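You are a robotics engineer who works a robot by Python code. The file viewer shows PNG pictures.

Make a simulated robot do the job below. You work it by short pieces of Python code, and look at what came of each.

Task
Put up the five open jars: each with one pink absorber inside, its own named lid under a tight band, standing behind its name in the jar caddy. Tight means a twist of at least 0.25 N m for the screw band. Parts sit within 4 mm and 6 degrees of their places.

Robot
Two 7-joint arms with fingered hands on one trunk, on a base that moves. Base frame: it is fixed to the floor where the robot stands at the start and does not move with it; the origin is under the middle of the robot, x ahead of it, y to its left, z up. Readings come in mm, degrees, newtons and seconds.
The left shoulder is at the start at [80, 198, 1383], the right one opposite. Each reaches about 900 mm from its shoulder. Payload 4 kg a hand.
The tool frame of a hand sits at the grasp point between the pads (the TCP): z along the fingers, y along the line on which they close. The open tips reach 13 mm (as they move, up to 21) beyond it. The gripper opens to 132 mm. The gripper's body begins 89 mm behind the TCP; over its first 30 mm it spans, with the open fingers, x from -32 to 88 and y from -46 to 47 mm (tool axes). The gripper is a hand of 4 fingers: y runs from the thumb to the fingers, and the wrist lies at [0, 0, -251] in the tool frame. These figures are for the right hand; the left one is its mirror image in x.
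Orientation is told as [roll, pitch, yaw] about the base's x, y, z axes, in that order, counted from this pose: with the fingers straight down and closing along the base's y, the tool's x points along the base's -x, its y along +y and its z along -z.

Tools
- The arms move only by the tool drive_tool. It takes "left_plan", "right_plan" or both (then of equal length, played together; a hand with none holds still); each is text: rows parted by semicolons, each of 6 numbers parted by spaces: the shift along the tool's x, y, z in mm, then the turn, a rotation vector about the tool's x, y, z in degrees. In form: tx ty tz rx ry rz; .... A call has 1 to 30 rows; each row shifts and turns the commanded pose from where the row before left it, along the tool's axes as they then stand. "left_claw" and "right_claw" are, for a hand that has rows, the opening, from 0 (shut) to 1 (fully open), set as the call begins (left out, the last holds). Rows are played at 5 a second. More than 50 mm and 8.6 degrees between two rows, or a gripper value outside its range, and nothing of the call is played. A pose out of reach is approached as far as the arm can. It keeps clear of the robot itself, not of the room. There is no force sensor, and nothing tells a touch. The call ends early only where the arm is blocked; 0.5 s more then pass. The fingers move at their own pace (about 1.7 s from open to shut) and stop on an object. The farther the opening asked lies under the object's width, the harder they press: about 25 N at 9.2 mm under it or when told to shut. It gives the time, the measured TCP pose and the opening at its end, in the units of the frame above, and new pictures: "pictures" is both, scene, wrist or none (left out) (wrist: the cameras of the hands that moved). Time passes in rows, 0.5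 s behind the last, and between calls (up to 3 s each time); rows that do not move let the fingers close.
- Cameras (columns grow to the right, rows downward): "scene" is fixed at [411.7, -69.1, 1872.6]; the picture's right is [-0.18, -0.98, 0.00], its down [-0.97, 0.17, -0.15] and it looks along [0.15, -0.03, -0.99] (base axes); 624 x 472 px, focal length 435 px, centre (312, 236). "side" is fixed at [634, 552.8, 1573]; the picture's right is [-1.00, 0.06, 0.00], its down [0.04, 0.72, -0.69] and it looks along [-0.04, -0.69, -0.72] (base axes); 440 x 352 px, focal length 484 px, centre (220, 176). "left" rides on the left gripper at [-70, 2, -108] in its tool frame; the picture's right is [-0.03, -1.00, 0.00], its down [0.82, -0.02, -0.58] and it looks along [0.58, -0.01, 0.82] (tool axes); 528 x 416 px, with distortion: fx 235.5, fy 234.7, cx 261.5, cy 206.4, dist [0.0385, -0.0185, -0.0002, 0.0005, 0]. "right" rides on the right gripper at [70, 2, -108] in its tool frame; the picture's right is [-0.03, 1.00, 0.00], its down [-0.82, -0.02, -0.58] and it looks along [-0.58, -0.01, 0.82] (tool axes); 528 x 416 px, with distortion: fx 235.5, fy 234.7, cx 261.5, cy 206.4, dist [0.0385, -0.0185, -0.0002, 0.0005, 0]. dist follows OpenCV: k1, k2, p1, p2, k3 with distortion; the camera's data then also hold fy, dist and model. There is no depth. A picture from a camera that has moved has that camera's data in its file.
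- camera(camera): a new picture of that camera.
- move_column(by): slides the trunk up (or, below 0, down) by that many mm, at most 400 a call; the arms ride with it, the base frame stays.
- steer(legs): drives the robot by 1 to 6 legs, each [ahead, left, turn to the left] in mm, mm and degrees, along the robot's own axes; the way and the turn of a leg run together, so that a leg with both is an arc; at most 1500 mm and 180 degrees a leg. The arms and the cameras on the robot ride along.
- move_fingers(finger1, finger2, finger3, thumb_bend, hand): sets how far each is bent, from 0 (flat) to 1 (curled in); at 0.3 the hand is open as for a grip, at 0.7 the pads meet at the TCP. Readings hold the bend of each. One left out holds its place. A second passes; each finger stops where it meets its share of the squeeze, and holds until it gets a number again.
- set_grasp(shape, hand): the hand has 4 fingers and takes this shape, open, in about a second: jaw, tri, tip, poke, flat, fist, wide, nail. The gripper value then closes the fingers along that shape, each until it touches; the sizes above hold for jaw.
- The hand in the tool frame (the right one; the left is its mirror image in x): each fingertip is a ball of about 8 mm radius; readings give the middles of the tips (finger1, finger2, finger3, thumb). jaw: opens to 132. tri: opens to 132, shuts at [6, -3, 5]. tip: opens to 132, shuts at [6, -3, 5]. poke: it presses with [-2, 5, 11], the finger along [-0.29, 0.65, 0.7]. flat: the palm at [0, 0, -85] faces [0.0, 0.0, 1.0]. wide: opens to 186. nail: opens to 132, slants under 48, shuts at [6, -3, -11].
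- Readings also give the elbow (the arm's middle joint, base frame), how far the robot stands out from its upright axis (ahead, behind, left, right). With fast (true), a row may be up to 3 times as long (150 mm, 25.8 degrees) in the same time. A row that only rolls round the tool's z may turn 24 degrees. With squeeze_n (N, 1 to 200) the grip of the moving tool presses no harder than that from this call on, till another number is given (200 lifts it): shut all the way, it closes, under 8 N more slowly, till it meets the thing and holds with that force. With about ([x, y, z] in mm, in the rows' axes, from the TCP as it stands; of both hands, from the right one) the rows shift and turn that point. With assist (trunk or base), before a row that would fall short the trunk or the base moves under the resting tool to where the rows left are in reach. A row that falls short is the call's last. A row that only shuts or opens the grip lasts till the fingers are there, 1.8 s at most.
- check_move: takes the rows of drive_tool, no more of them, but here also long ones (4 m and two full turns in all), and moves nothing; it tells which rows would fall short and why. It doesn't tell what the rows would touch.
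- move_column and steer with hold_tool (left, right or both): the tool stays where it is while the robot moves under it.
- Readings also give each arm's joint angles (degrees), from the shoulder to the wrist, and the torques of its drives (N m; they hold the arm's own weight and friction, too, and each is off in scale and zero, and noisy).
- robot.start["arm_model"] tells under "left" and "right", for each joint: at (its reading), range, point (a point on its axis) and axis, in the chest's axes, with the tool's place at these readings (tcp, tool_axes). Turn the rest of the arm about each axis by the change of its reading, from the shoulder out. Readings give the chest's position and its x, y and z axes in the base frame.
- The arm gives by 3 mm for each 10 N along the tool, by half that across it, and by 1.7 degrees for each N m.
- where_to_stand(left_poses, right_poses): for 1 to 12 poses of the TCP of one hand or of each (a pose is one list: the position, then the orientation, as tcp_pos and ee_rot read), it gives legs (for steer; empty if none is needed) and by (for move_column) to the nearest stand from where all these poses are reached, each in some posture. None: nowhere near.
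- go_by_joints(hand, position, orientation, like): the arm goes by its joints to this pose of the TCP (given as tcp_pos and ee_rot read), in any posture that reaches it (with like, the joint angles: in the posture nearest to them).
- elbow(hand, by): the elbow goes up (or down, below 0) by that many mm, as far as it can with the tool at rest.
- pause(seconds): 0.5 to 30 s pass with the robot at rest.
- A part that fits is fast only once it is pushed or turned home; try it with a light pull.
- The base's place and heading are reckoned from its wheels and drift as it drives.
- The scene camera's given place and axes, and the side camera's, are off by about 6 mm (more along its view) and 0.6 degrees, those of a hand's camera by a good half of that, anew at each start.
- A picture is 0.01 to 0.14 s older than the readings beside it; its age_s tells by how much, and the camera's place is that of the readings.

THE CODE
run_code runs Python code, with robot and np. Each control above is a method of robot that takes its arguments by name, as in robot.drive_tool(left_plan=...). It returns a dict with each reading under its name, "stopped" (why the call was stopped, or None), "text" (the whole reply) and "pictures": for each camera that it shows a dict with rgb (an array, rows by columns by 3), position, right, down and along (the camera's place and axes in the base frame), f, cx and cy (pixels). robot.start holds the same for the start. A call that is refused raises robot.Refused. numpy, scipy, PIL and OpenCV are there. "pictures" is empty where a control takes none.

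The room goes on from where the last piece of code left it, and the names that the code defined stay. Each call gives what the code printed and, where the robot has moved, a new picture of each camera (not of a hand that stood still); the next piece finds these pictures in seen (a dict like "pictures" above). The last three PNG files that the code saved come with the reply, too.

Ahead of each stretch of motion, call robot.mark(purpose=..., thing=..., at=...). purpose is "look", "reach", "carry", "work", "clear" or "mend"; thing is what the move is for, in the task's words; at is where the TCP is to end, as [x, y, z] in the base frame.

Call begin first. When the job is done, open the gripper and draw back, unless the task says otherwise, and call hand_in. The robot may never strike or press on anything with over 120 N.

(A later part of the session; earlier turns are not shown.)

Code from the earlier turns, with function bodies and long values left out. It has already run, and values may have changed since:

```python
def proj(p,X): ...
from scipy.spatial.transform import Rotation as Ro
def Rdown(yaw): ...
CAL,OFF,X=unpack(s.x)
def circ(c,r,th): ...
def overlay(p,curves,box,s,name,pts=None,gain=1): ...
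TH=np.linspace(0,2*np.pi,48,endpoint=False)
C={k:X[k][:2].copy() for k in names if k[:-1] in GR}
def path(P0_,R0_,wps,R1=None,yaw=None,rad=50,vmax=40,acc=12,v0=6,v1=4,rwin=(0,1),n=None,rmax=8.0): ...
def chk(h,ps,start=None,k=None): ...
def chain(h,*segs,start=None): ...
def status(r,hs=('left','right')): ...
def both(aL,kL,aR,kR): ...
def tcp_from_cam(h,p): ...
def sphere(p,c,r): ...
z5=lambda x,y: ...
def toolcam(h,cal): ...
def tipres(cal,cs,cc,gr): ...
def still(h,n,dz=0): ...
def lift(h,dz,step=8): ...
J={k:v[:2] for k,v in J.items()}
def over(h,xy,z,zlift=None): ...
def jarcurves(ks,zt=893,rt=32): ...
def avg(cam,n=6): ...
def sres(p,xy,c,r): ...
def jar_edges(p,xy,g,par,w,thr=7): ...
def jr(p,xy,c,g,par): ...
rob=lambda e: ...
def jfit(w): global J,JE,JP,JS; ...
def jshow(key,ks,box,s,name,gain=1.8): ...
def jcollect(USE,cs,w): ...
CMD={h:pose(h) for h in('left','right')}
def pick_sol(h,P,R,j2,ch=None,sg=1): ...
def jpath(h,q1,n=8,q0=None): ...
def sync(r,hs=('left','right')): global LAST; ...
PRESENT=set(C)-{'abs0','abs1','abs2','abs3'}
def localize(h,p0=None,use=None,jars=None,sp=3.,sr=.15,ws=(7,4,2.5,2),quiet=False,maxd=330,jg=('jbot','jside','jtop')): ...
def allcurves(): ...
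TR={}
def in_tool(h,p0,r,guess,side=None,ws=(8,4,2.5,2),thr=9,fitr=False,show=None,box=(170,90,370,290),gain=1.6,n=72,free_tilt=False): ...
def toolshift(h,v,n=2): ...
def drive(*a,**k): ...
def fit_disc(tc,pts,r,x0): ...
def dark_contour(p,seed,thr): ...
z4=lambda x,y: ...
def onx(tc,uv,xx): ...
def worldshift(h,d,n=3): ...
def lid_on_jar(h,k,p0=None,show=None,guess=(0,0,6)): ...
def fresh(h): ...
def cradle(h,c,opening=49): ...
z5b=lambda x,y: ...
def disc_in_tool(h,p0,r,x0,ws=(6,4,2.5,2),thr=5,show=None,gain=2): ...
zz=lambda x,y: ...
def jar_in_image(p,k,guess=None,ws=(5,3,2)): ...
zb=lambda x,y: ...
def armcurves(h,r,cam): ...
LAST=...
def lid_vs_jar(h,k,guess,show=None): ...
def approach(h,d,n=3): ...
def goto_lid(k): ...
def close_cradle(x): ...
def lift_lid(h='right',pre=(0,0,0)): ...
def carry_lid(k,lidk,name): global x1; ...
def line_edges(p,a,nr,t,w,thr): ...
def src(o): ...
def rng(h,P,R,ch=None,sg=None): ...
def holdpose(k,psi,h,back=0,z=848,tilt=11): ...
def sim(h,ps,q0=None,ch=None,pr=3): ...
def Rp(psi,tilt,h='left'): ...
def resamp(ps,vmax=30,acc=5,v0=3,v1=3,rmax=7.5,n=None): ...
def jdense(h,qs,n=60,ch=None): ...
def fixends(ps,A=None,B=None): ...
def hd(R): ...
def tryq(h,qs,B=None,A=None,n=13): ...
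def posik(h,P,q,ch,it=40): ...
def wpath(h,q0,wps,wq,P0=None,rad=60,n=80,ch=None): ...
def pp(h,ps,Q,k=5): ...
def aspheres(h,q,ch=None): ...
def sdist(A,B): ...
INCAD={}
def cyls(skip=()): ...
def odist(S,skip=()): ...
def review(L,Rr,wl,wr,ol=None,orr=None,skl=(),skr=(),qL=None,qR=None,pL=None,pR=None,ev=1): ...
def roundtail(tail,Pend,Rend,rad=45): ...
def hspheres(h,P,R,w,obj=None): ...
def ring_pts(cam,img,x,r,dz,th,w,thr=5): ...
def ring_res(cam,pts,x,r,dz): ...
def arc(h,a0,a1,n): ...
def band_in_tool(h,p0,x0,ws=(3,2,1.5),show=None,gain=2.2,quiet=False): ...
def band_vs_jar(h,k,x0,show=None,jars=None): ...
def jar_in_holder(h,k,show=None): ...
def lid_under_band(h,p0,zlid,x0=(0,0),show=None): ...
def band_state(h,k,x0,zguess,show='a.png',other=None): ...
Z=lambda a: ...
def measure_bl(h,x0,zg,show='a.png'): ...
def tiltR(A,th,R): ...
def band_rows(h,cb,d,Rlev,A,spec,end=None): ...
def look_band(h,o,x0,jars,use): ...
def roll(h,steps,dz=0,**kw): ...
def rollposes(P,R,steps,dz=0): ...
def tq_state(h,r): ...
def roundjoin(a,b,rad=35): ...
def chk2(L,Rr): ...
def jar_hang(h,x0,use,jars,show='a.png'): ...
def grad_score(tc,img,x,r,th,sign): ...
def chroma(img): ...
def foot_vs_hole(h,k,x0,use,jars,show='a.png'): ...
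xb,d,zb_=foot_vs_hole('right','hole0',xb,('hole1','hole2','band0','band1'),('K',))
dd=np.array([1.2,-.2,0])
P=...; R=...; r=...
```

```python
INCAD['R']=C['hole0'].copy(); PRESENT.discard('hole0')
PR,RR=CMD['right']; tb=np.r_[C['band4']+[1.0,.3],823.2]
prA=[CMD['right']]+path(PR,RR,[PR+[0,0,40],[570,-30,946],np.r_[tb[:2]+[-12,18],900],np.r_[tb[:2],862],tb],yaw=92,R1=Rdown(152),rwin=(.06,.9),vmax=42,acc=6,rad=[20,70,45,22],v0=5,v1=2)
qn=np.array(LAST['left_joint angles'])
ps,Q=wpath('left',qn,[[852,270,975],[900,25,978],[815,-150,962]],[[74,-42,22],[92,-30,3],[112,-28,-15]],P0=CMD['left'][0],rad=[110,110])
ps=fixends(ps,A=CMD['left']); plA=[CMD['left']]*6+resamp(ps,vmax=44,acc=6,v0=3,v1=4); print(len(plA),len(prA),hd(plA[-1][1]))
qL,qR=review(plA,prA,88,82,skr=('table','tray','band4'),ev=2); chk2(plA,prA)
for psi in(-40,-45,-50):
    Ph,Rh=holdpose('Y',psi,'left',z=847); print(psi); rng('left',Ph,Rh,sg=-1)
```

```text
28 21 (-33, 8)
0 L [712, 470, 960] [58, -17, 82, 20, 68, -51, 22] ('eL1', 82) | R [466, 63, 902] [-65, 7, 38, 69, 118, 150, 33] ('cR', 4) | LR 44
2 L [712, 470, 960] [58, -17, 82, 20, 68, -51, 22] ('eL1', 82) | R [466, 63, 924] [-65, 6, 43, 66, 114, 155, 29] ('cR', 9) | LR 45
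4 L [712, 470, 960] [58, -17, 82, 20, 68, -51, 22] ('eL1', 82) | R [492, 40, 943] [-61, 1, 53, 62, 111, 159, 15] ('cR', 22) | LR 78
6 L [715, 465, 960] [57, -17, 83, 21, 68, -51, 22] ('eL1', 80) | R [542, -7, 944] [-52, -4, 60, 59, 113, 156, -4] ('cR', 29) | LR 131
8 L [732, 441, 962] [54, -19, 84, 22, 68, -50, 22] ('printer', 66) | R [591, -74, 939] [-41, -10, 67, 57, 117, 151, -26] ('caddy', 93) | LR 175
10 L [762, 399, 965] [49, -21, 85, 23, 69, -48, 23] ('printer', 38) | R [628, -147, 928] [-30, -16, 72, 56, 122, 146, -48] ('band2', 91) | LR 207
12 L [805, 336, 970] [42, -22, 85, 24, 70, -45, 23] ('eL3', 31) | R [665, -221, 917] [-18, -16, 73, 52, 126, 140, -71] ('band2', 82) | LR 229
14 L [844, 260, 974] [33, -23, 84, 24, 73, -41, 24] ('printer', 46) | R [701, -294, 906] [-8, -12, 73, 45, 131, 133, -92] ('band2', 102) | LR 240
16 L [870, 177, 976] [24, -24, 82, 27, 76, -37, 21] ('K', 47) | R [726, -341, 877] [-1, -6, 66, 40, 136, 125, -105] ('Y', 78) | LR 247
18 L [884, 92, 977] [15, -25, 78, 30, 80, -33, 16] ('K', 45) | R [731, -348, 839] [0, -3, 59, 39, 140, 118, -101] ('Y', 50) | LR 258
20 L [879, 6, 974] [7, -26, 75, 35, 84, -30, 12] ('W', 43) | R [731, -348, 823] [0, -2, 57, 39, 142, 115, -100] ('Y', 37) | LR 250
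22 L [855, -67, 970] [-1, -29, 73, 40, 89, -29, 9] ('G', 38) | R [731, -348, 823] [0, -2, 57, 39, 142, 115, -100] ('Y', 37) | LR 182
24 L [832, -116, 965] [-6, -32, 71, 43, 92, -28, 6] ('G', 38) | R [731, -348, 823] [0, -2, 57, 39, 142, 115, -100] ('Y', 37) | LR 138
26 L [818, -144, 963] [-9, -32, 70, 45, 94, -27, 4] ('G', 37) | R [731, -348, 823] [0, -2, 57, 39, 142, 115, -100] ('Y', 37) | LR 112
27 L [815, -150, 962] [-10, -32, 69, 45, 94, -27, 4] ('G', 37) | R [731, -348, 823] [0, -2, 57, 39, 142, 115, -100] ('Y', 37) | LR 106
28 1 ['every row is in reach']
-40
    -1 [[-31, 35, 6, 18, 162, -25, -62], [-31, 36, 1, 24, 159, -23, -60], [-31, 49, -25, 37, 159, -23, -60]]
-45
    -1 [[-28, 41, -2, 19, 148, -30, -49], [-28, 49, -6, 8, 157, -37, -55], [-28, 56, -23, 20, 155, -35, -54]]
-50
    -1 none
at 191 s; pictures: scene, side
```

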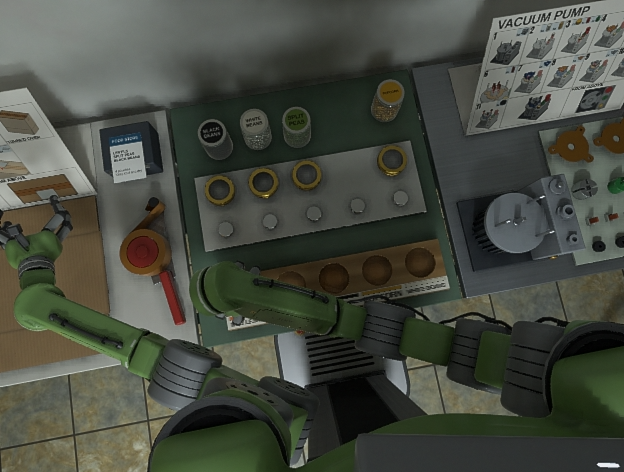

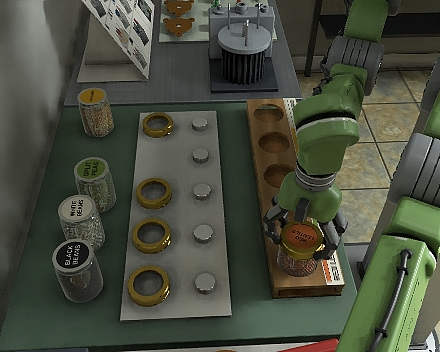

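```python
prA=[CMD['right']]+path(PR,RR,[PR+[0,0,40],[570,-30,946],np.r_[tb[:2]+[-12,18],900],np.r_[tb[:2],862],tb],yaw=92,R1=Rdown(152),rwin=(.06,.9),vmax=42,acc=6,rad=[20,70,45,22],v0=5,v1=2,n=23)
plA=[CMD['left']]*5+resamp(ps,vmax=47,acc=8,v0=4,v1=4); print(len(plA),len(prA))
review(plA,prA,88,82,skr=('table','tray','band4'),ev=4)
if chk2(plA,prA):
    robot.mark(purpose="reach",thing="screw band for the popcorn jar",at=tb.tolist())
    r=drive(plA,prA,rc=81)
```

```text
25 24
0 L [712, 470, 960] [58, -17, 82, 20, 68, -51, 22] ('eL1', 82) | R [466, 63, 902] [-65, 7, 38, 69, 118, 150, 33] ('cR', 4) | LR 44
4 L [712, 470, 960] [58, -17, 82, 20, 68, -51, 22] ('eL1', 82) | R [481, 50, 943] [-63, 3, 52, 63, 110, 159, 19] ('cR', 22) | LR 64
8 L [755, 408, 965] [50, -21, 85, 23, 69, -48, 23] ('printer', 41) | R [567, -37, 943] [-47, -7, 64, 58, 115, 154, -14] ('cR', 60) | LR 158
12 L [844, 261, 974] [33, -23, 84, 24, 73, -42, 24] ('printer', 46) | R [636, -163, 926] [-27, -16, 72, 55, 123, 144, -53] ('band2', 89) | LR 227
16 L [885, 84, 977] [14, -25, 78, 31, 81, -32, 16] ('K', 46) | R [700, -291, 906] [-8, -12, 73, 45, 131, 134, -91] ('band2', 100) | LR 260
20 L [848, -82, 968] [-2, -30, 73, 41, 89, -28, 8] ('G', 37) | R [731, -348, 848] [-1, -3, 61, 39, 139, 120, -102] ('Y', 58) | LR 157
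24 L [815, -150, 962] [-10, -32, 69, 45, 94, -27, 4] ('G', 37) | R [731, -348, 823] [0, -2, 57, 39, 142, 115, -100] ('Y', 37) | LR 106
25 1 ['every row is in reach']
t 198.4 stopped None chest [195.5, -158.8, 1327.4]
  left [813.4, -150.2, 964.6] [16.5, -82.0, -49.9] err [-1.6, -0.2, 2.6] [-0.24, -0.12, -0.05] w 87.7 
    q [-8.8, -32.3, 66.6, 49.8, 91.9, -28.1, 7.2] tq [0.62, 8.07, 9.92, 8.12, 0.57, -0.14, -0.24] 
    tips [[-17.8, 51.6, 4.5], [17.8, 52.5, 5.2], [17.3, -52.9, 4.9], [-18.0, -52.4, 4.8]]
  right [730.4, -348.2, 823.6] [-0.2, 0.1, 151.7] err [-0.8, 0.2, 0.4] [0.13, -0.18, -0.3] w 80.1 
    q [-1.2, -2.2, 54.8, 42.4, 141.3, 116.3, -99.5] tq [-0.06, 8.49, 10.5, 8.11, -0.06, -0.02, 0.04] 
    tips [[17.9, 47.9, 5.4], [-18.3, 47.8, 4.7], [-18.1, -48.2, 5.8], [17.4, -49.5, 4.8]]
at 198 s; pictures: scene, right, left, side
```

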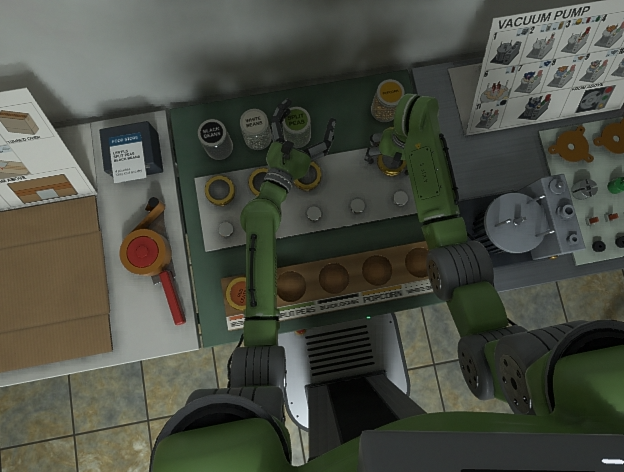

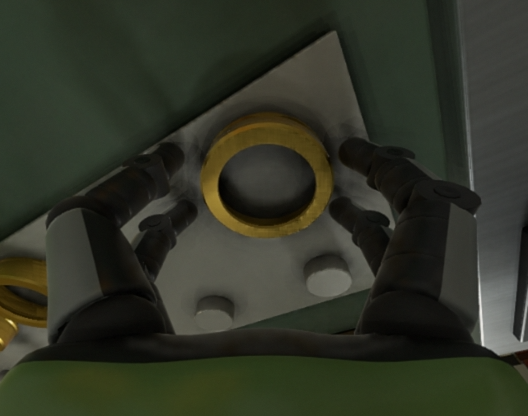

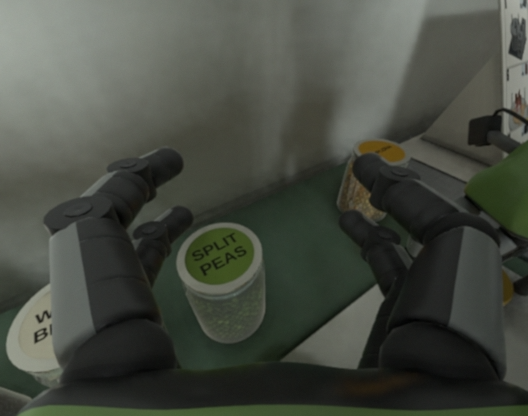

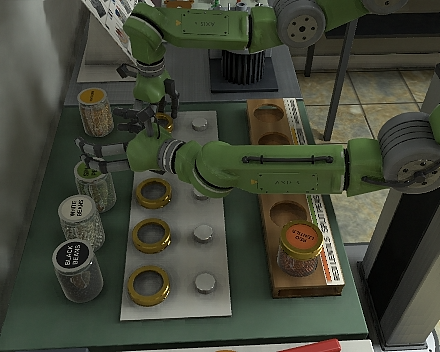

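```python
def band_on_tray(h,k,show='a.png'):
    p0=fresh(h); T,p,e=localize(h,p0,jg=('jbot','jside')); Rm=tcp_from_cam(h,p0)[1]
    g=Rm.T@(np.r_[C[k],825.16]-T); print('expected',g.round(1))
    return band_in_tool(h,p0,np.r_[g[:2]+[.4*(1 if h=='right' else -1),0],g[2]-.8,0,0],show=show)
xb=band_on_tray('right','band4')
```

```text
right true tcp [ 731.3 -346.3  823.8] rot [-2.4000e-01  1.1000e-01  1.5151e+02] true-read [-0.43  0.59 -0.49  0.    0.   -0.03] true-cmd [0.1 2.1 0.6] sd [0.24 0.23 0.62]
    [('band2', '', 12, 11), ('band4', '', 22, 22)]
expected [ 0.2  2.6 -1.4]
right band [ 0.46  2.6  -2.06 -0.47  0.34] res 0.099 [30, 26, 14]
at 198 s; pictures: a.png
```

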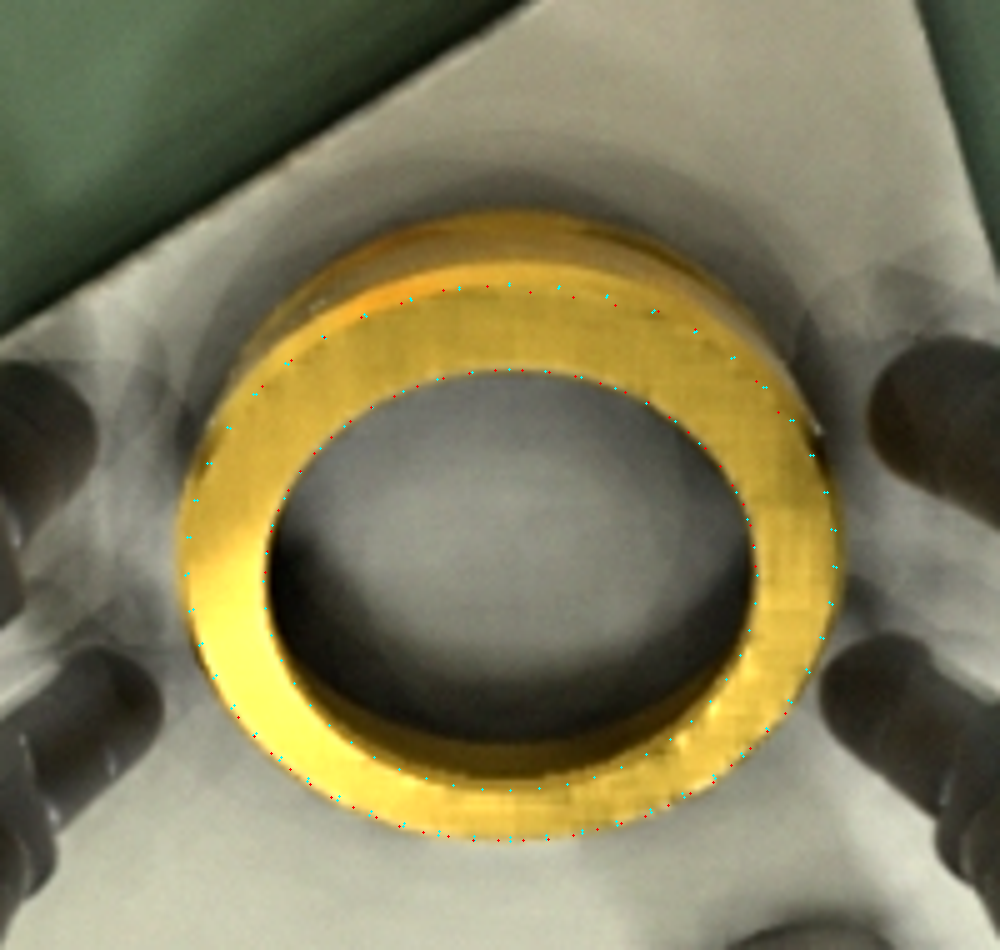

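```python
def grip_band(h,x):
    ps_=toolshift(h,[x[0]*.8,x[1]*.95,np.clip(x[2]+2.1,-1,1)],2); ps_+=ps_[-1:]*2
    return drive(ps_,None,lc=50,squeeze_n=16) if h=='left' else drive(None,ps_,rc=50,squeeze_n=16)
r=grip_band('right',xb)
```

```text
t 199.6 stopped None chest [195.5, -158.8, 1327.4]
  right [730.5, -349.8, 823.0] [-0.2, 0.1, 151.7] err [0.1, 1.0, -0.2] [0.13, -0.18, -0.3] w 58.9 
    q [-0.8, -2.4, 55.0, 42.5, 141.3, 116.4, -99.9] tq [-0.02, 8.29, 10.57, 8.3, -0.04, -0.01, 0.05] 
    tips [[17.3, 36.6, 5.1], [-17.5, 36.4, 5.4], [-18.1, -38.1, 5.1], [19.3, -37.5, 4.8]]
at 200 s; pictures: scene, right, side
```

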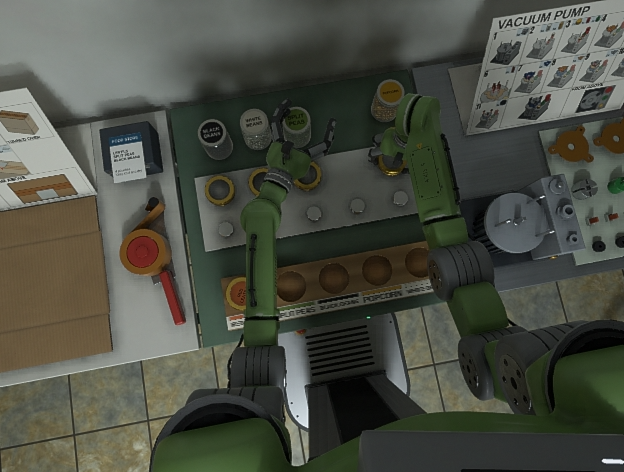

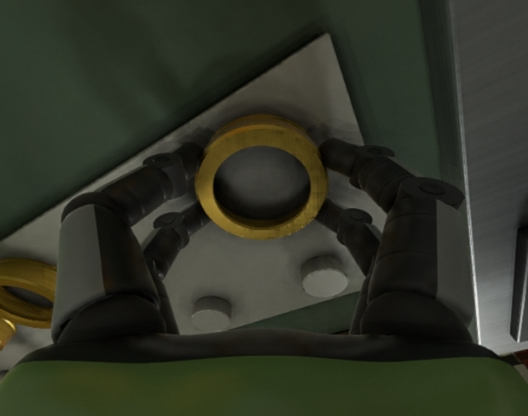

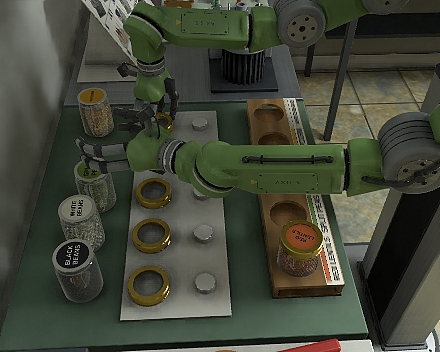

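```python
xb=band_in_tool('right',fresh('right'),[0,0,-2,0,0]); PRESENT.discard('band4')
cb=xb[:3]+Ro.from_rotvec(np.radians([xb[3],xb[4],0])).apply([0,0,17.5])
A=225; u=np.array([np.cos(np.radians(A)),np.sin(np.radians(A)),0]); Rlev=Rdown(216); Rt_=tiltR(A,7,Rlev)
hov=np.r_[J['Y']+[-.3,.5],897.7+7.5]+u*1.4-Rt_@cb-[0.3,1.8,0]; Pn=CMD['right'][0]
prB=path(*CMD['right'],[Pn+[6,0,75],np.r_[Pn[:2]+[50,-4],934],np.r_[hov[:2],934],hov],yaw=64,R1=Rt_,rwin=(.05,.95),vmax=26,acc=6,rad=[30,30,14],v0=4,v1=2)
psi=-44; Ph,Rh=holdpose('Y',psi,'left',z=847,tilt=12.5); Pt=Ph-[.3,1.9,0]
Pb=Pt-Rh[:,2]*125+[0,0,14]
plB=[CMD['left']]*3+path(*CMD['left'],[np.r_[790,-225,945],Pb,Pt],R1=Rh,rwin=(0,.6),vmax=28,acc=5,rad=[40,45],v0=3,v1=2)
print(len(plB),len(prB)); review(plB,prB,88,60,orr='band',skl=('Y',),skr=('table','tray')); chk2(plB,prB)
```

```text
right band [-0.12 -0.15 -2.72 -0.43  0.19] res 0.094 [30, 25, 15]
18 13
0 L [815, -150, 962] [-9, -32, 66, 49, 92, -28, 7] ('G', 37) | R [731, -351, 830] [-1, -3, 56, 42, 141, 117, -101] ('Y', 43) | LR 108
1 L [815, -150, 962] [-9, -32, 66, 49, 92, -28, 7] ('G', 37) | R [732, -351, 841] [0, -3, 58, 42, 140, 119, -104] ('Y', 52) | LR 103
2 L [815, -150, 962] [-9, -32, 66, 49, 92, -28, 7] ('G', 37) | R [733, -351, 858] [0, -4, 61, 42, 139, 121, -111] ('Y', 66) | LR 95
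3 L [813, -155, 961] [-10, -32, 66, 49, 92, -27, 7] ('G', 36) | R [736, -351, 880] [0, -5, 65, 41, 138, 124, -120] ('Y', 67) | LR 84
4 L [810, -164, 959] [-11, -32, 66, 49, 91, -27, 7] ('G', 33) | R [745, -352, 902] [0, -3, 67, 39, 137, 126, -129] ('Y', 57) | LR 69
5 L [806, -178, 956] [-13, -32, 66, 48, 91, -26, 7] ('G', 30) | R [762, -353, 919] [1, 1, 68, 35, 137, 127, -137] ('Y', 42) | LR 51
6 L [800, -196, 951] [-15, -31, 66, 47, 90, -24, 8] ('G', 25) | R [783, -355, 930] [1, 7, 65, 31, 139, 125, -144] ('Y', 27) | LR 36
7 L [793, -217, 943] [-18, -30, 66, 46, 90, -23, 7] ('G', 21) | R [807, -358, 934] [2, 14, 61, 27, 141, 122, -150] ('Y', 19) | LR 27
8 L [788, -239, 928] [-20, -27, 62, 45, 91, -22, 6] ('G', 18) | R [830, -361, 934] [2, 21, 55, 23, 144, 119, -156] ('Y', 17) | LR 30
9 L [786, -258, 909] [-22, -22, 57, 44, 93, -22, 3] ('G', 26) | R [851, -363, 934] [3, 28, 49, 20, 147, 115, -161] ('Y', 15) | LR 46
10 L [791, -278, 892] [-24, -16, 51, 42, 96, -22, 0] ('G', 40) | R [865, -365, 932] [3, 33, 44, 18, 149, 112, -164] ('Y', 13) | LR 55
11 L [805, -298, 879] [-25, -7, 43, 40, 100, -21, -3] ('tray', 44) | R [871, -366, 924] [3, 35, 41, 18, 150, 109, -164] ('Y', 5) | LR 47
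12 L [823, -316, 870] [-26, 2, 33, 39, 105, -20, -9] ('tray', 37) | R [871, -366, 920] [3, 35, 41, 18, 150, 108, -164] ('Y', 0) | LR 35
13 L [839, -331, 863] [-27, 11, 23, 38, 110, -20, -15] ('tray', 32) | R [871, -366, 920] [3, 35, 41, 18, 150, 108, -164] ('Y', 0) | LR 31
14 L [852, -343, 857] [-28, 20, 13, 38, 117, -20, -22] ('tray', 28) | R [871, -366, 920] [3, 35, 41, 18, 150, 108, -164] ('Y', 0) | LR 29
15 L [861, -352, 852] [-28, 27, 4, 36, 125, -20, -29] ('table', 25) | R [871, -366, 920] [3, 35, 41, 18, 150, 108, -164] ('Y', 0) | LR 27
16 L [867, -358, 849] [-29, 33, -2, 34, 132, -22, -36] ('table', 22) | R [871, -366, 920] [3, 35, 41, 18, 150, 108, -164] ('Y', 0) | LR 18
17 L [870, -361, 848] [-29, 37, -5, 32, 136, -23, -40] ('table', 20) | R [871, -366, 920] [3, 35, 41, 18, 150, 108, -164] ('Y', 0) | LR 14
18 1 ['every row is in reach']
at 200 s; pictures: scene, side
```

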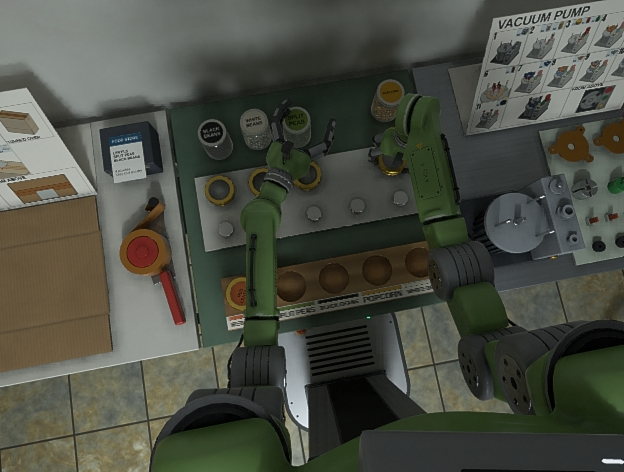

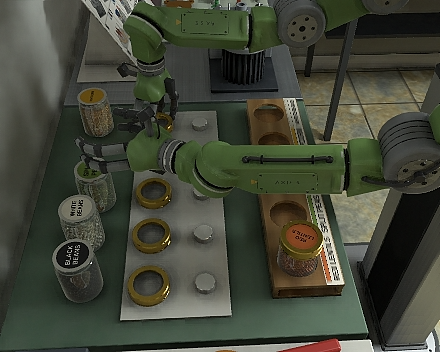

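```python
prB[-1]=(prB[-1][0]+[0,0,.7],prB[-1][1]); plB=[CMD['left']]+plB
robot.mark(purpose="carry",thing="screw band for the popcorn jar",at=hov.tolist())
r=drive(plB,prB)
```

```text
t 204.6 stopped None chest [196.3, -159.8, 1327.6]
  left [869.3, -359.6, 848.7] [-0.6, -77.4, -43.5] err [-0.6, 1.0, 0.6] [-0.03, 0.16, -0.09] w 87.7 
    q [-28.5, 33.6, -2.4, 34.8, 131.4, -21.7, -35.2] tq [-0.32, 16.35, 9.15, 7.46, 0.3, -0.65, -0.23] 
    tips [[-17.8, 51.6, 4.5], [17.8, 52.5, 5.2], [17.3, -52.9, 4.9], [-18.0, -52.4, 4.8]]
  right [873.1, -364.3, 921.2] [-1.2, 6.9, -144.0] err [2.2, 1.3, 0.6] [0.07, 0.07, 0.08] w 58.8 
    q [2.6, 35.1, 40.7, 18.9, 150.0, 109.2, -163.8] tq [0.0, 13.07, 11.09, 8.07, 0.08, 0.0, 0.04] 
    tips [[17.3, 36.6, 5.1], [-17.5, 36.4, 5.4], [-18.1, -38.1, 5.1], [19.3, -37.5, 4.8]]
at 205 s; pictures: scene, right, left, side
```

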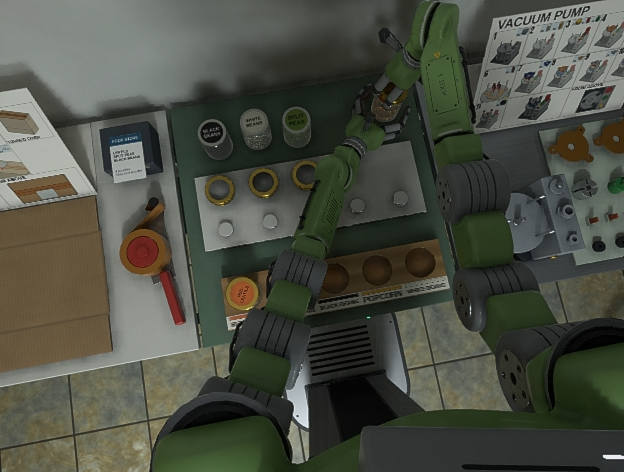

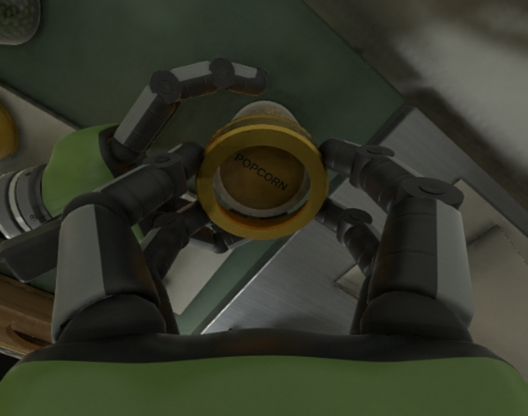

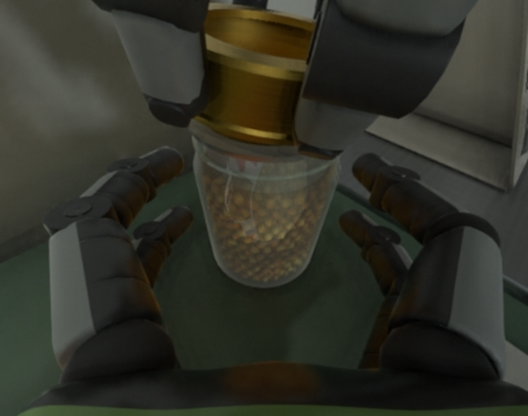

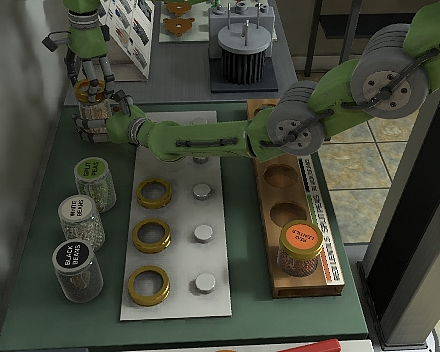

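```python
ah,sd_y,zh=jar_in_holder('left','Y','b.png')
def guess_lid(h,cb,off): return tcp_from_cam(h,fresh(h))[1].T@-np.array(off,float)+cb
xb,lb,cb,d=measure_bl('right',xb,guess_lid('right',cb,u*1.4+[0,0,8.2]))
```

```text
left tcp [ 869.3 -358.9  849. ] jar ahead 5.5 side(tool y) 0.8 true-cmd [-0.7  1.8  0.9]
right band [-0.16 -0.26 -2.65  0.23 -0.04] res 0.106 [30, 26, 15]
 lid [-1.43 -0.05 22.87 -1.04 -6.9 ] res 0.04 41 free tilt diff [-0.5  0.8] | band bottom - lid (base) [0.15 0.27 8.11] band lean [-4.8 -5.1]
at 205 s; pictures: b.png, a.png
```

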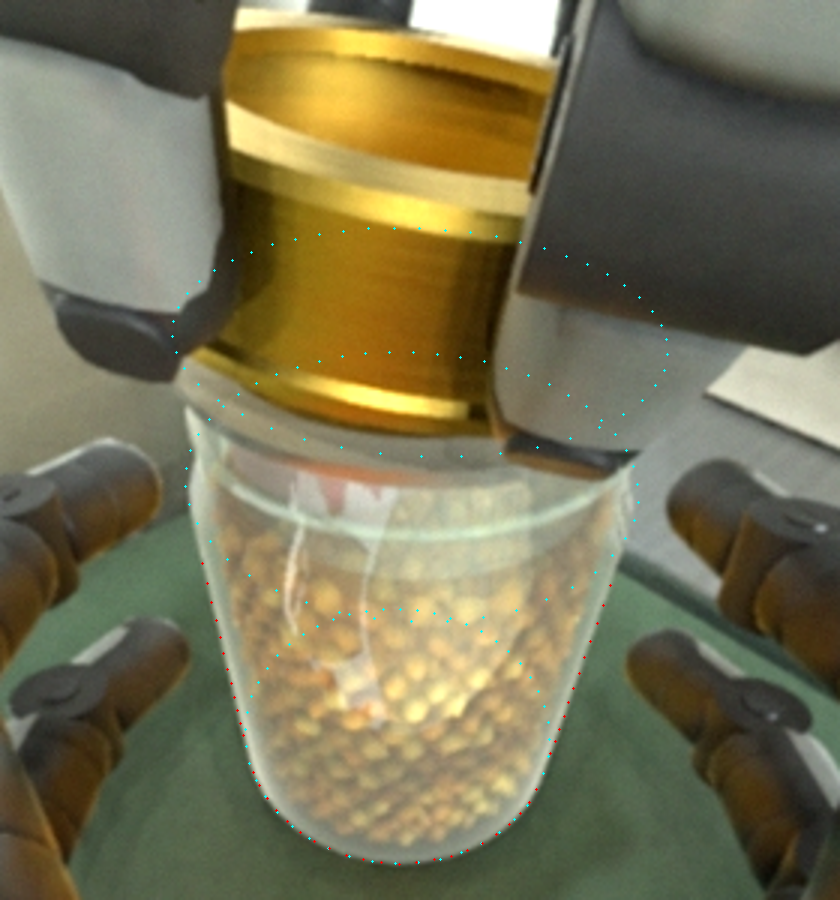

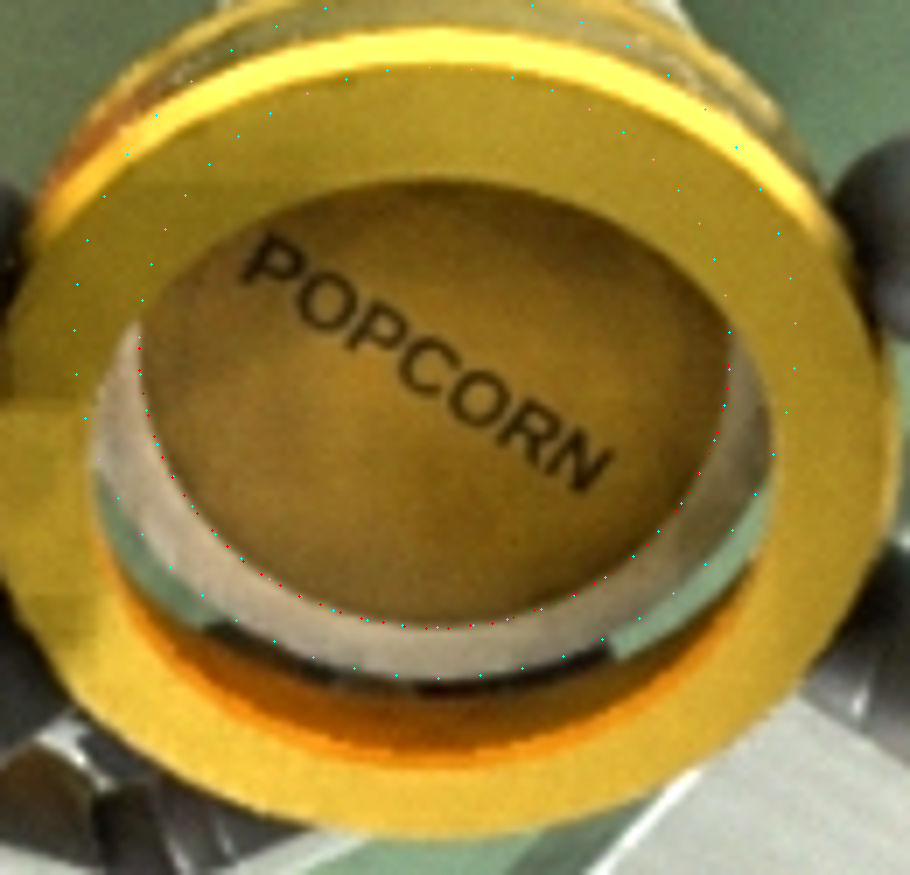

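```python
def close_holder(hh,ht,ah,sy,zh,d,u,tz=5.7):
    P,R=CMD[hh]; z=R[:,2].copy(); z[2]=0; z/=np.linalg.norm(z)
    dv=R[:,1]*sy+z*(ah-4.6)+[0,0,np.clip(847-zh,-2,2)]; ph=[(P+dv*a,R) for a in(.7,1,1,1)]
    pt=worldshift(ht,u*1.6+[0,0,tz]-d,3); pt+=pt[-1:]
    return drive(ph,pt,lc=55,squeeze_n=22) if hh=='left' else drive(pt,ph,rc=55,squeeze_n=22)
robot.mark(purpose="work",thing="popcorn jar and its screw band",at=[*J['Y'].tolist(),897.0])
r=close_holder('left','right',ah,sd_y,zh,d,u)
```

```text
t 205.9 stopped None chest [196.4, -159.6, 1327.6]
  left [871.3, -360.3, 848.4] [-1.0, -77.5, -43.1] err [0.2, 0.3, 2.3] [-0.16, 0.15, -0.08] w 62.5 
    q [-28.4, 34.5, -3.2, 34.2, 132.2, -22.1, -35.9] tq [-1.07, 15.75, 9.21, 5.95, 0.13, -0.84, -0.19] 
    tips [[-18.2, 36.9, 4.9], [18.6, 37.7, 4.7], [18.9, -39.7, 5.3], [-18.6, -39.7, 5.4]]
  right [870.8, -365.9, 919.0] [-1.2, 6.9, -144.0] err [1.2, 1.1, 0.8] [0.07, 0.07, 0.08] w 57.7 
    q [2.9, 34.3, 41.4, 19.2, 149.9, 109.4, -164.2] tq [-0.19, 12.84, 11.28, 8.19, 0.05, -0.02, 0.04] 
    tips [[17.3, 36.6, 5.1], [-17.5, 36.4, 5.4], [-18.5, -36.4, 4.7], [19.3, -37.5, 4.8]]
at 206 s; pictures: scene, left, side
```

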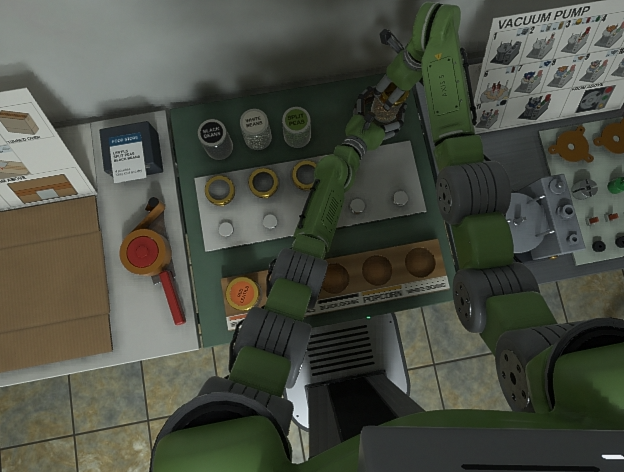

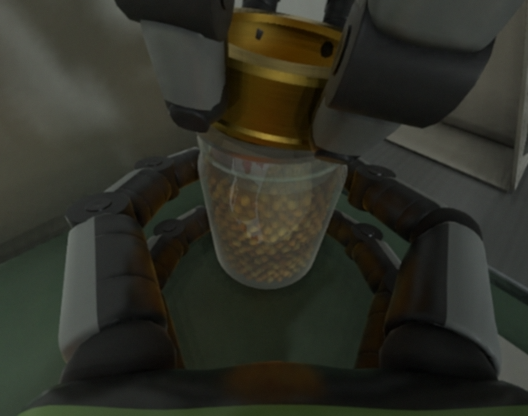

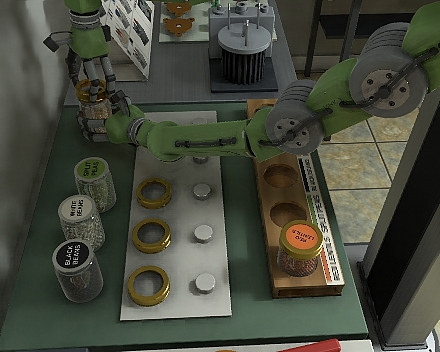

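```python
xb,lb,cb,d=measure_bl('right',xb,guess_lid('right',cb,u*1.2+[0,0,5.7]))
```

```text
right band [-0.22 -0.15 -2.85  0.06  0.12] res 0.091 [29, 24, 15]
 lid [ 0.34 -1.06 21.46 -1.07 -7.01] res 0.05 39 free tilt diff [-0.7 -0.2] | band bottom - lid (base) [-0.5  -1.62  6.67] band lean [-5.1 -5.1]
at 206 s; pictures: a.png
```

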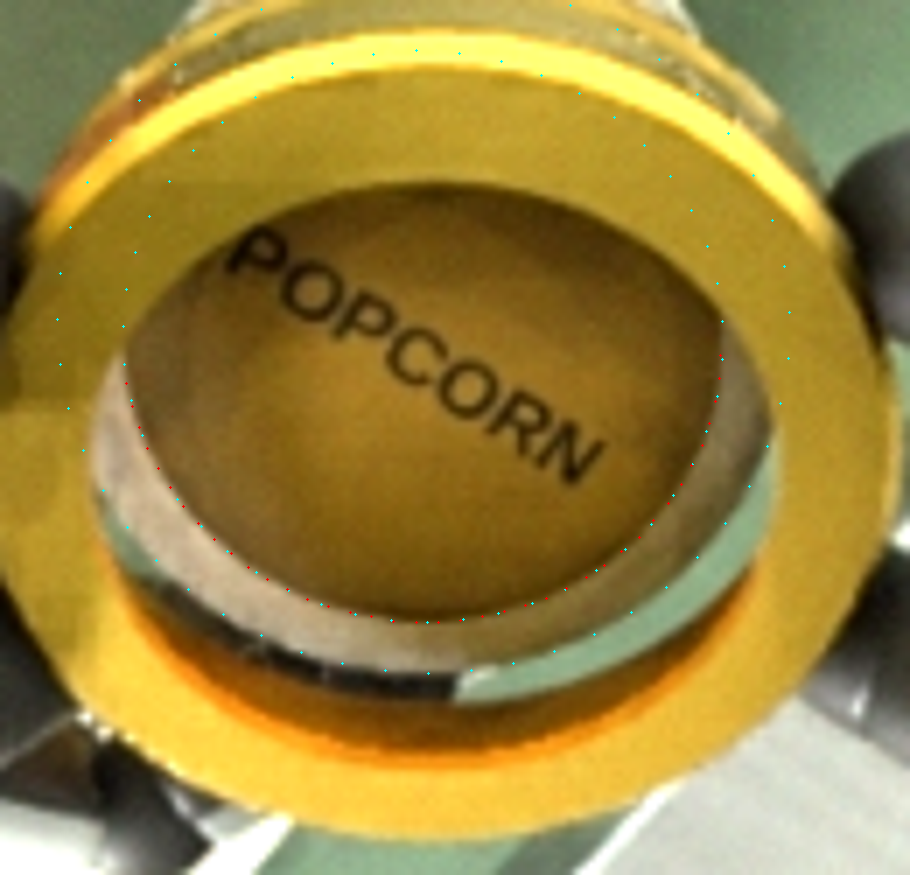

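```python
DIP=[(1.8,4.6,7),(1.8,2.4,7),(1.2,.5,7),(.4,-1.5,7),(0,-3.5,6),(-.2,-5.2,3.5),(-.2,-7,1),(-.2,-9,0),(-.2,-11.5,0)]
pr=band_rows('right',cb,d,Rlev,A,DIP)
if 'every row' in chk('right',pr): r=drive(None,pr,squeeze_n=16)
```

```text
right 9 1 every row is in reach
t 208.2 stopped None chest [196.2, -159.7, 1326.9]
  right [870.6, -363.6, 902.7] [0.1, 0.0, -143.8] err [-0.9, 0.4, 2.6] [-0.08, -0.06, 0.2] w 58.5 
    q [0.5, 45.7, 27.6, 16.4, 145.1, 108.7, -161.6] tq [-0.7, 11.74, 8.66, 5.4, 0.24, -0.05, 0.06] 
    tips [[17.3, 36.6, 5.1], [-17.5, 36.4, 5.4], [-17.0, -36.8, 4.9], [18.0, -37.2, 4.7]]
at 208 s; pictures: scene, right, side
```

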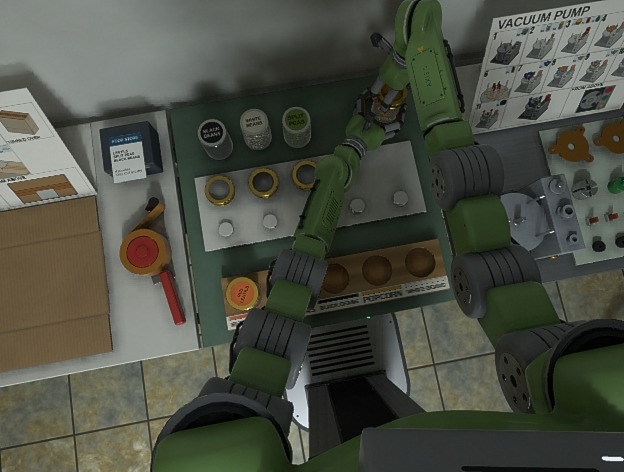

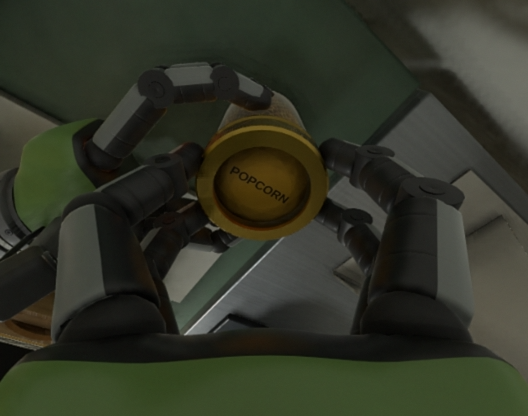

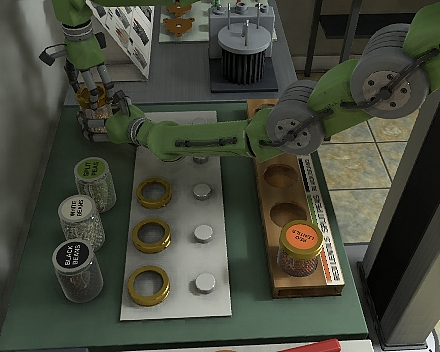

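```python
xb=look_band('right','left',xb,('G',),('band2',))
```

```text
right band [-0.47 -0.2  -3.04  0.29  0.25] res 0.121 [30, 26, 16]
 tcp [ 871.7 -362.2  902.9] band top [ 871.1 -362.3  906. ] lean [-0.2 -0.4]
at 208 s; pictures: a.png
```

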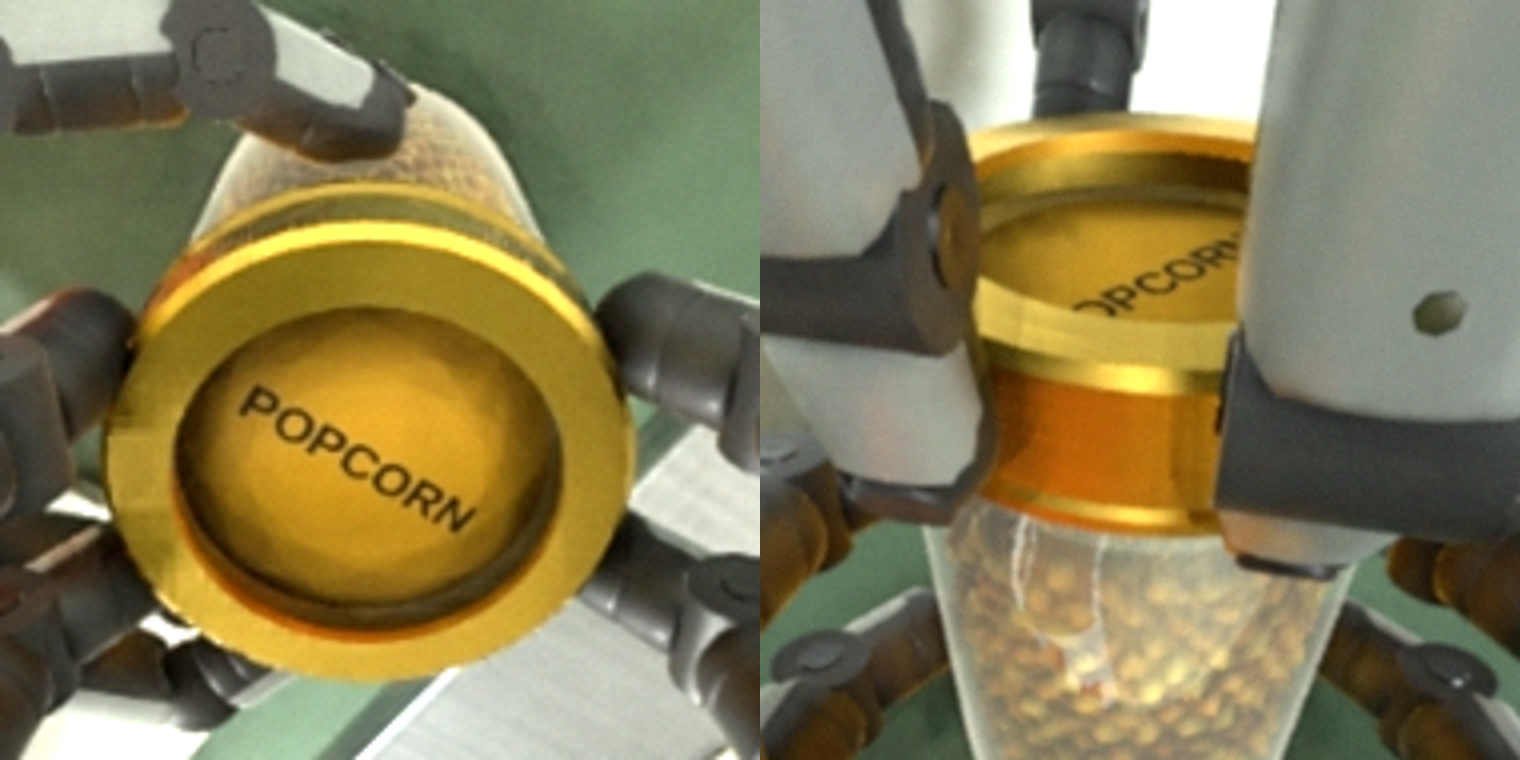

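```python
def steps_for(a,top=23):
    s=np.sign(a); a=abs(a); n=3
    while True:
        w=np.minimum.reduce([np.full(n,1.),(np.arange(n)+1)*.34,(n-np.arange(n))*.34])
        if a/w.sum()*w.max()<=top: return list(s*a*w/w.sum())
        n+=1
def go(h,ps,c=None,**kw): return drive(ps,None,lc=c,**kw) if h=='left' else drive(None,ps,rc=c,**kw)
print(np.round(steps_for(330)))
r=go('right',rollposes(*CMD['right'],steps_for(330),dz=-3.6)); tq_state('right',r); print([l for l in r['text'].split('\n') if 'allow' in l])
```

```text
[ 7. 15. 22. 22. 22. 22. 22. 22. 22. 22. 22. 22. 22. 22. 22. 15.  7.]
t 212.0 stopped None chest [196.6, -159.8, 1326.9]
  right [872.3, -362.8, 899.3] [0.0, -0.2, -114.3] err [0.8, 1.2, 2.8] [-0.18, 0.08, -0.3] w 58.5 
    q [0.4, 53.0, -0.6, 44.7, 139.1, 119.7, 163.0] tq [-1.43, 12.52, 8.9, 6.73, 0.52, 0.62, 0.07] 
    tips [[17.3, 36.6, 5.1], [-17.5, 36.4, 5.4], [-17.0, -36.8, 4.9], [18.0, -37.2, 4.7]]
  j7 163.0 tq7 0.07 lag -0.3 z 899.3 w 58.5 tips x [17.3, -17.5, -17.0, 18.0] | holder [-0.85, 15.95, 8.61, 6.02, 0.17, -0.65, -0.32] (-44, 13)
["right joints allow a turn about the tool's z of: [0.0, -340.0]"]
at 212 s; pictures: scene, right, side
```

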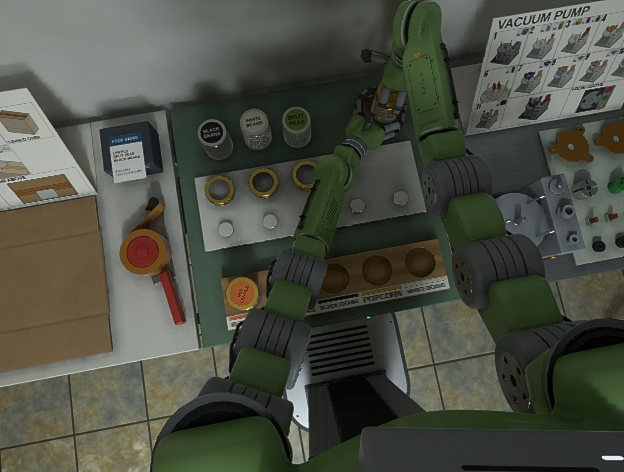

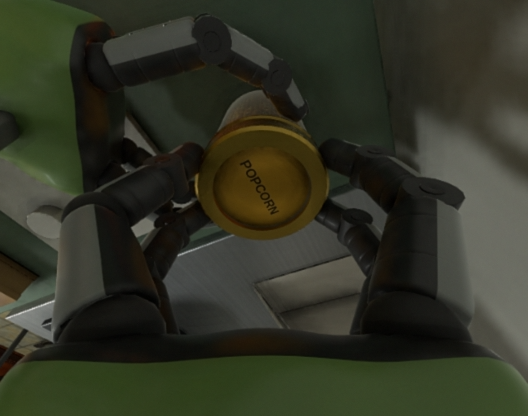

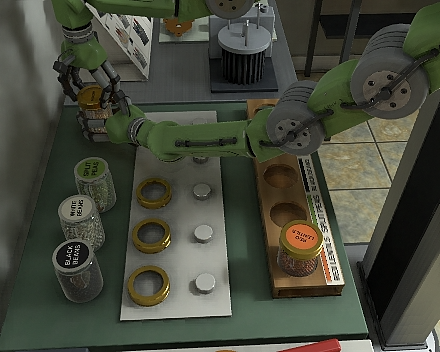

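```python
xb=look_band('right','left',xb,('G',),('band2',))
```

```text
right band [-0.46 -0.14 -2.92 -0.32  0.63] res 0.097 [27, 26, 15]
 tcp [ 871.7 -363.3  898.5] band top [ 871.4 -363.7  901.4] lean [-0.5 -0.4]
at 212 s; pictures: a.png
```

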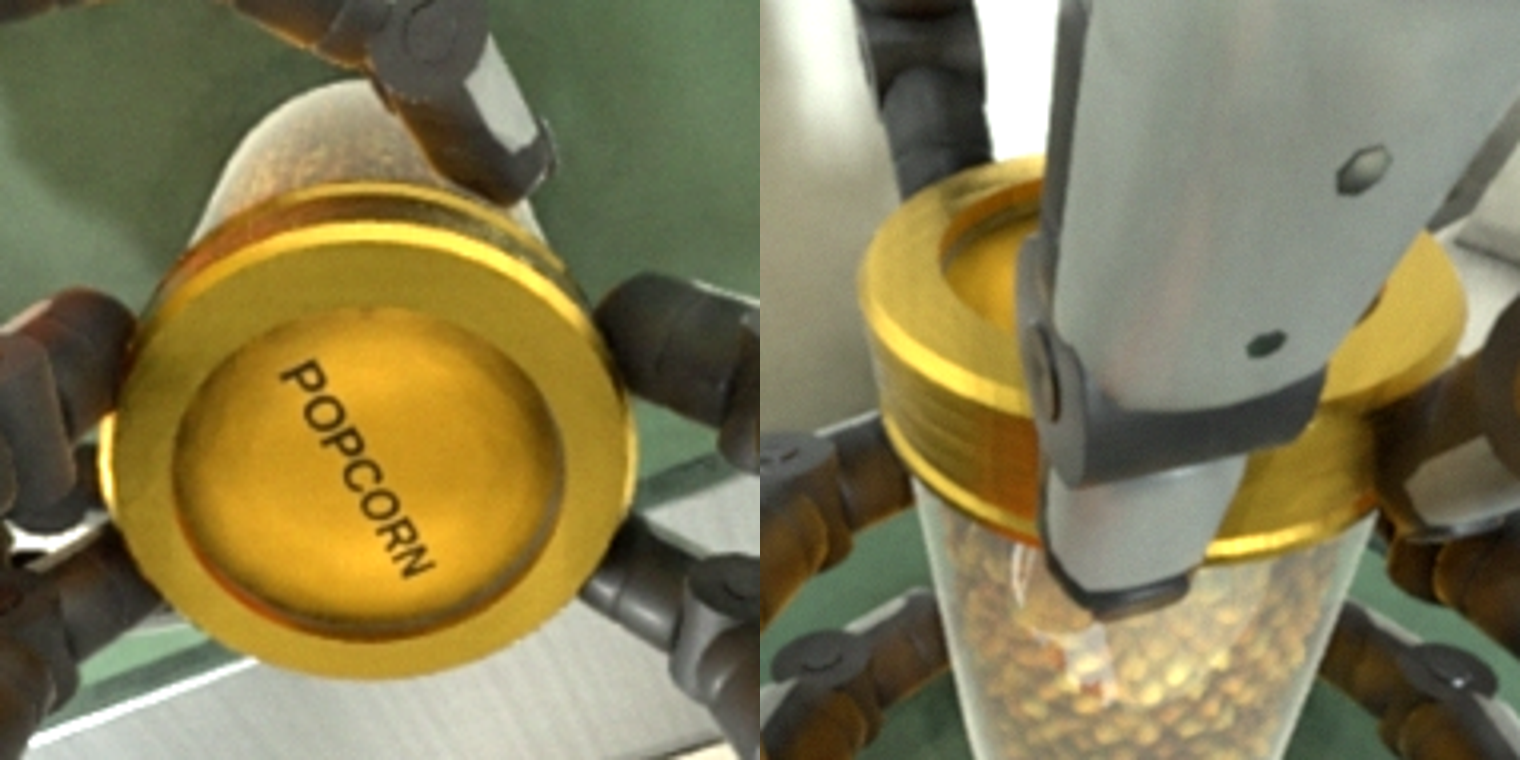

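```python
def unwind(h,a,shift):
    P,R=CMD[h]; P1=P+np.array(shift,float)
    return go(h,[(P1,R)]+rollposes(P1,R,steps_for(-a)),75)
r=unwind('right',180,[0,0,2.0])
```

```text
t 214.8 stopped None chest [197.3, -159.7, 1325.3]
  right [870.6, -363.3, 899.3] [0.2, -0.1, 66.1] err [-0.9, 0.7, 0.8] [0.17, 0.14, 0.1] w 73.9 
    q [0.5, 47.8, 13.6, 33.2, 141.4, 116.2, -15.6] tq [0.48, 13.74, 10.63, 7.71, 0.01, -0.07, 0.09] 
    tips [[17.3, 45.9, 5.1], [-18.1, 44.8, 5.5], [-19.4, -45.2, 4.9], [19.1, -46.1, 5.2]]
at 215 s; pictures: scene, right, side
```

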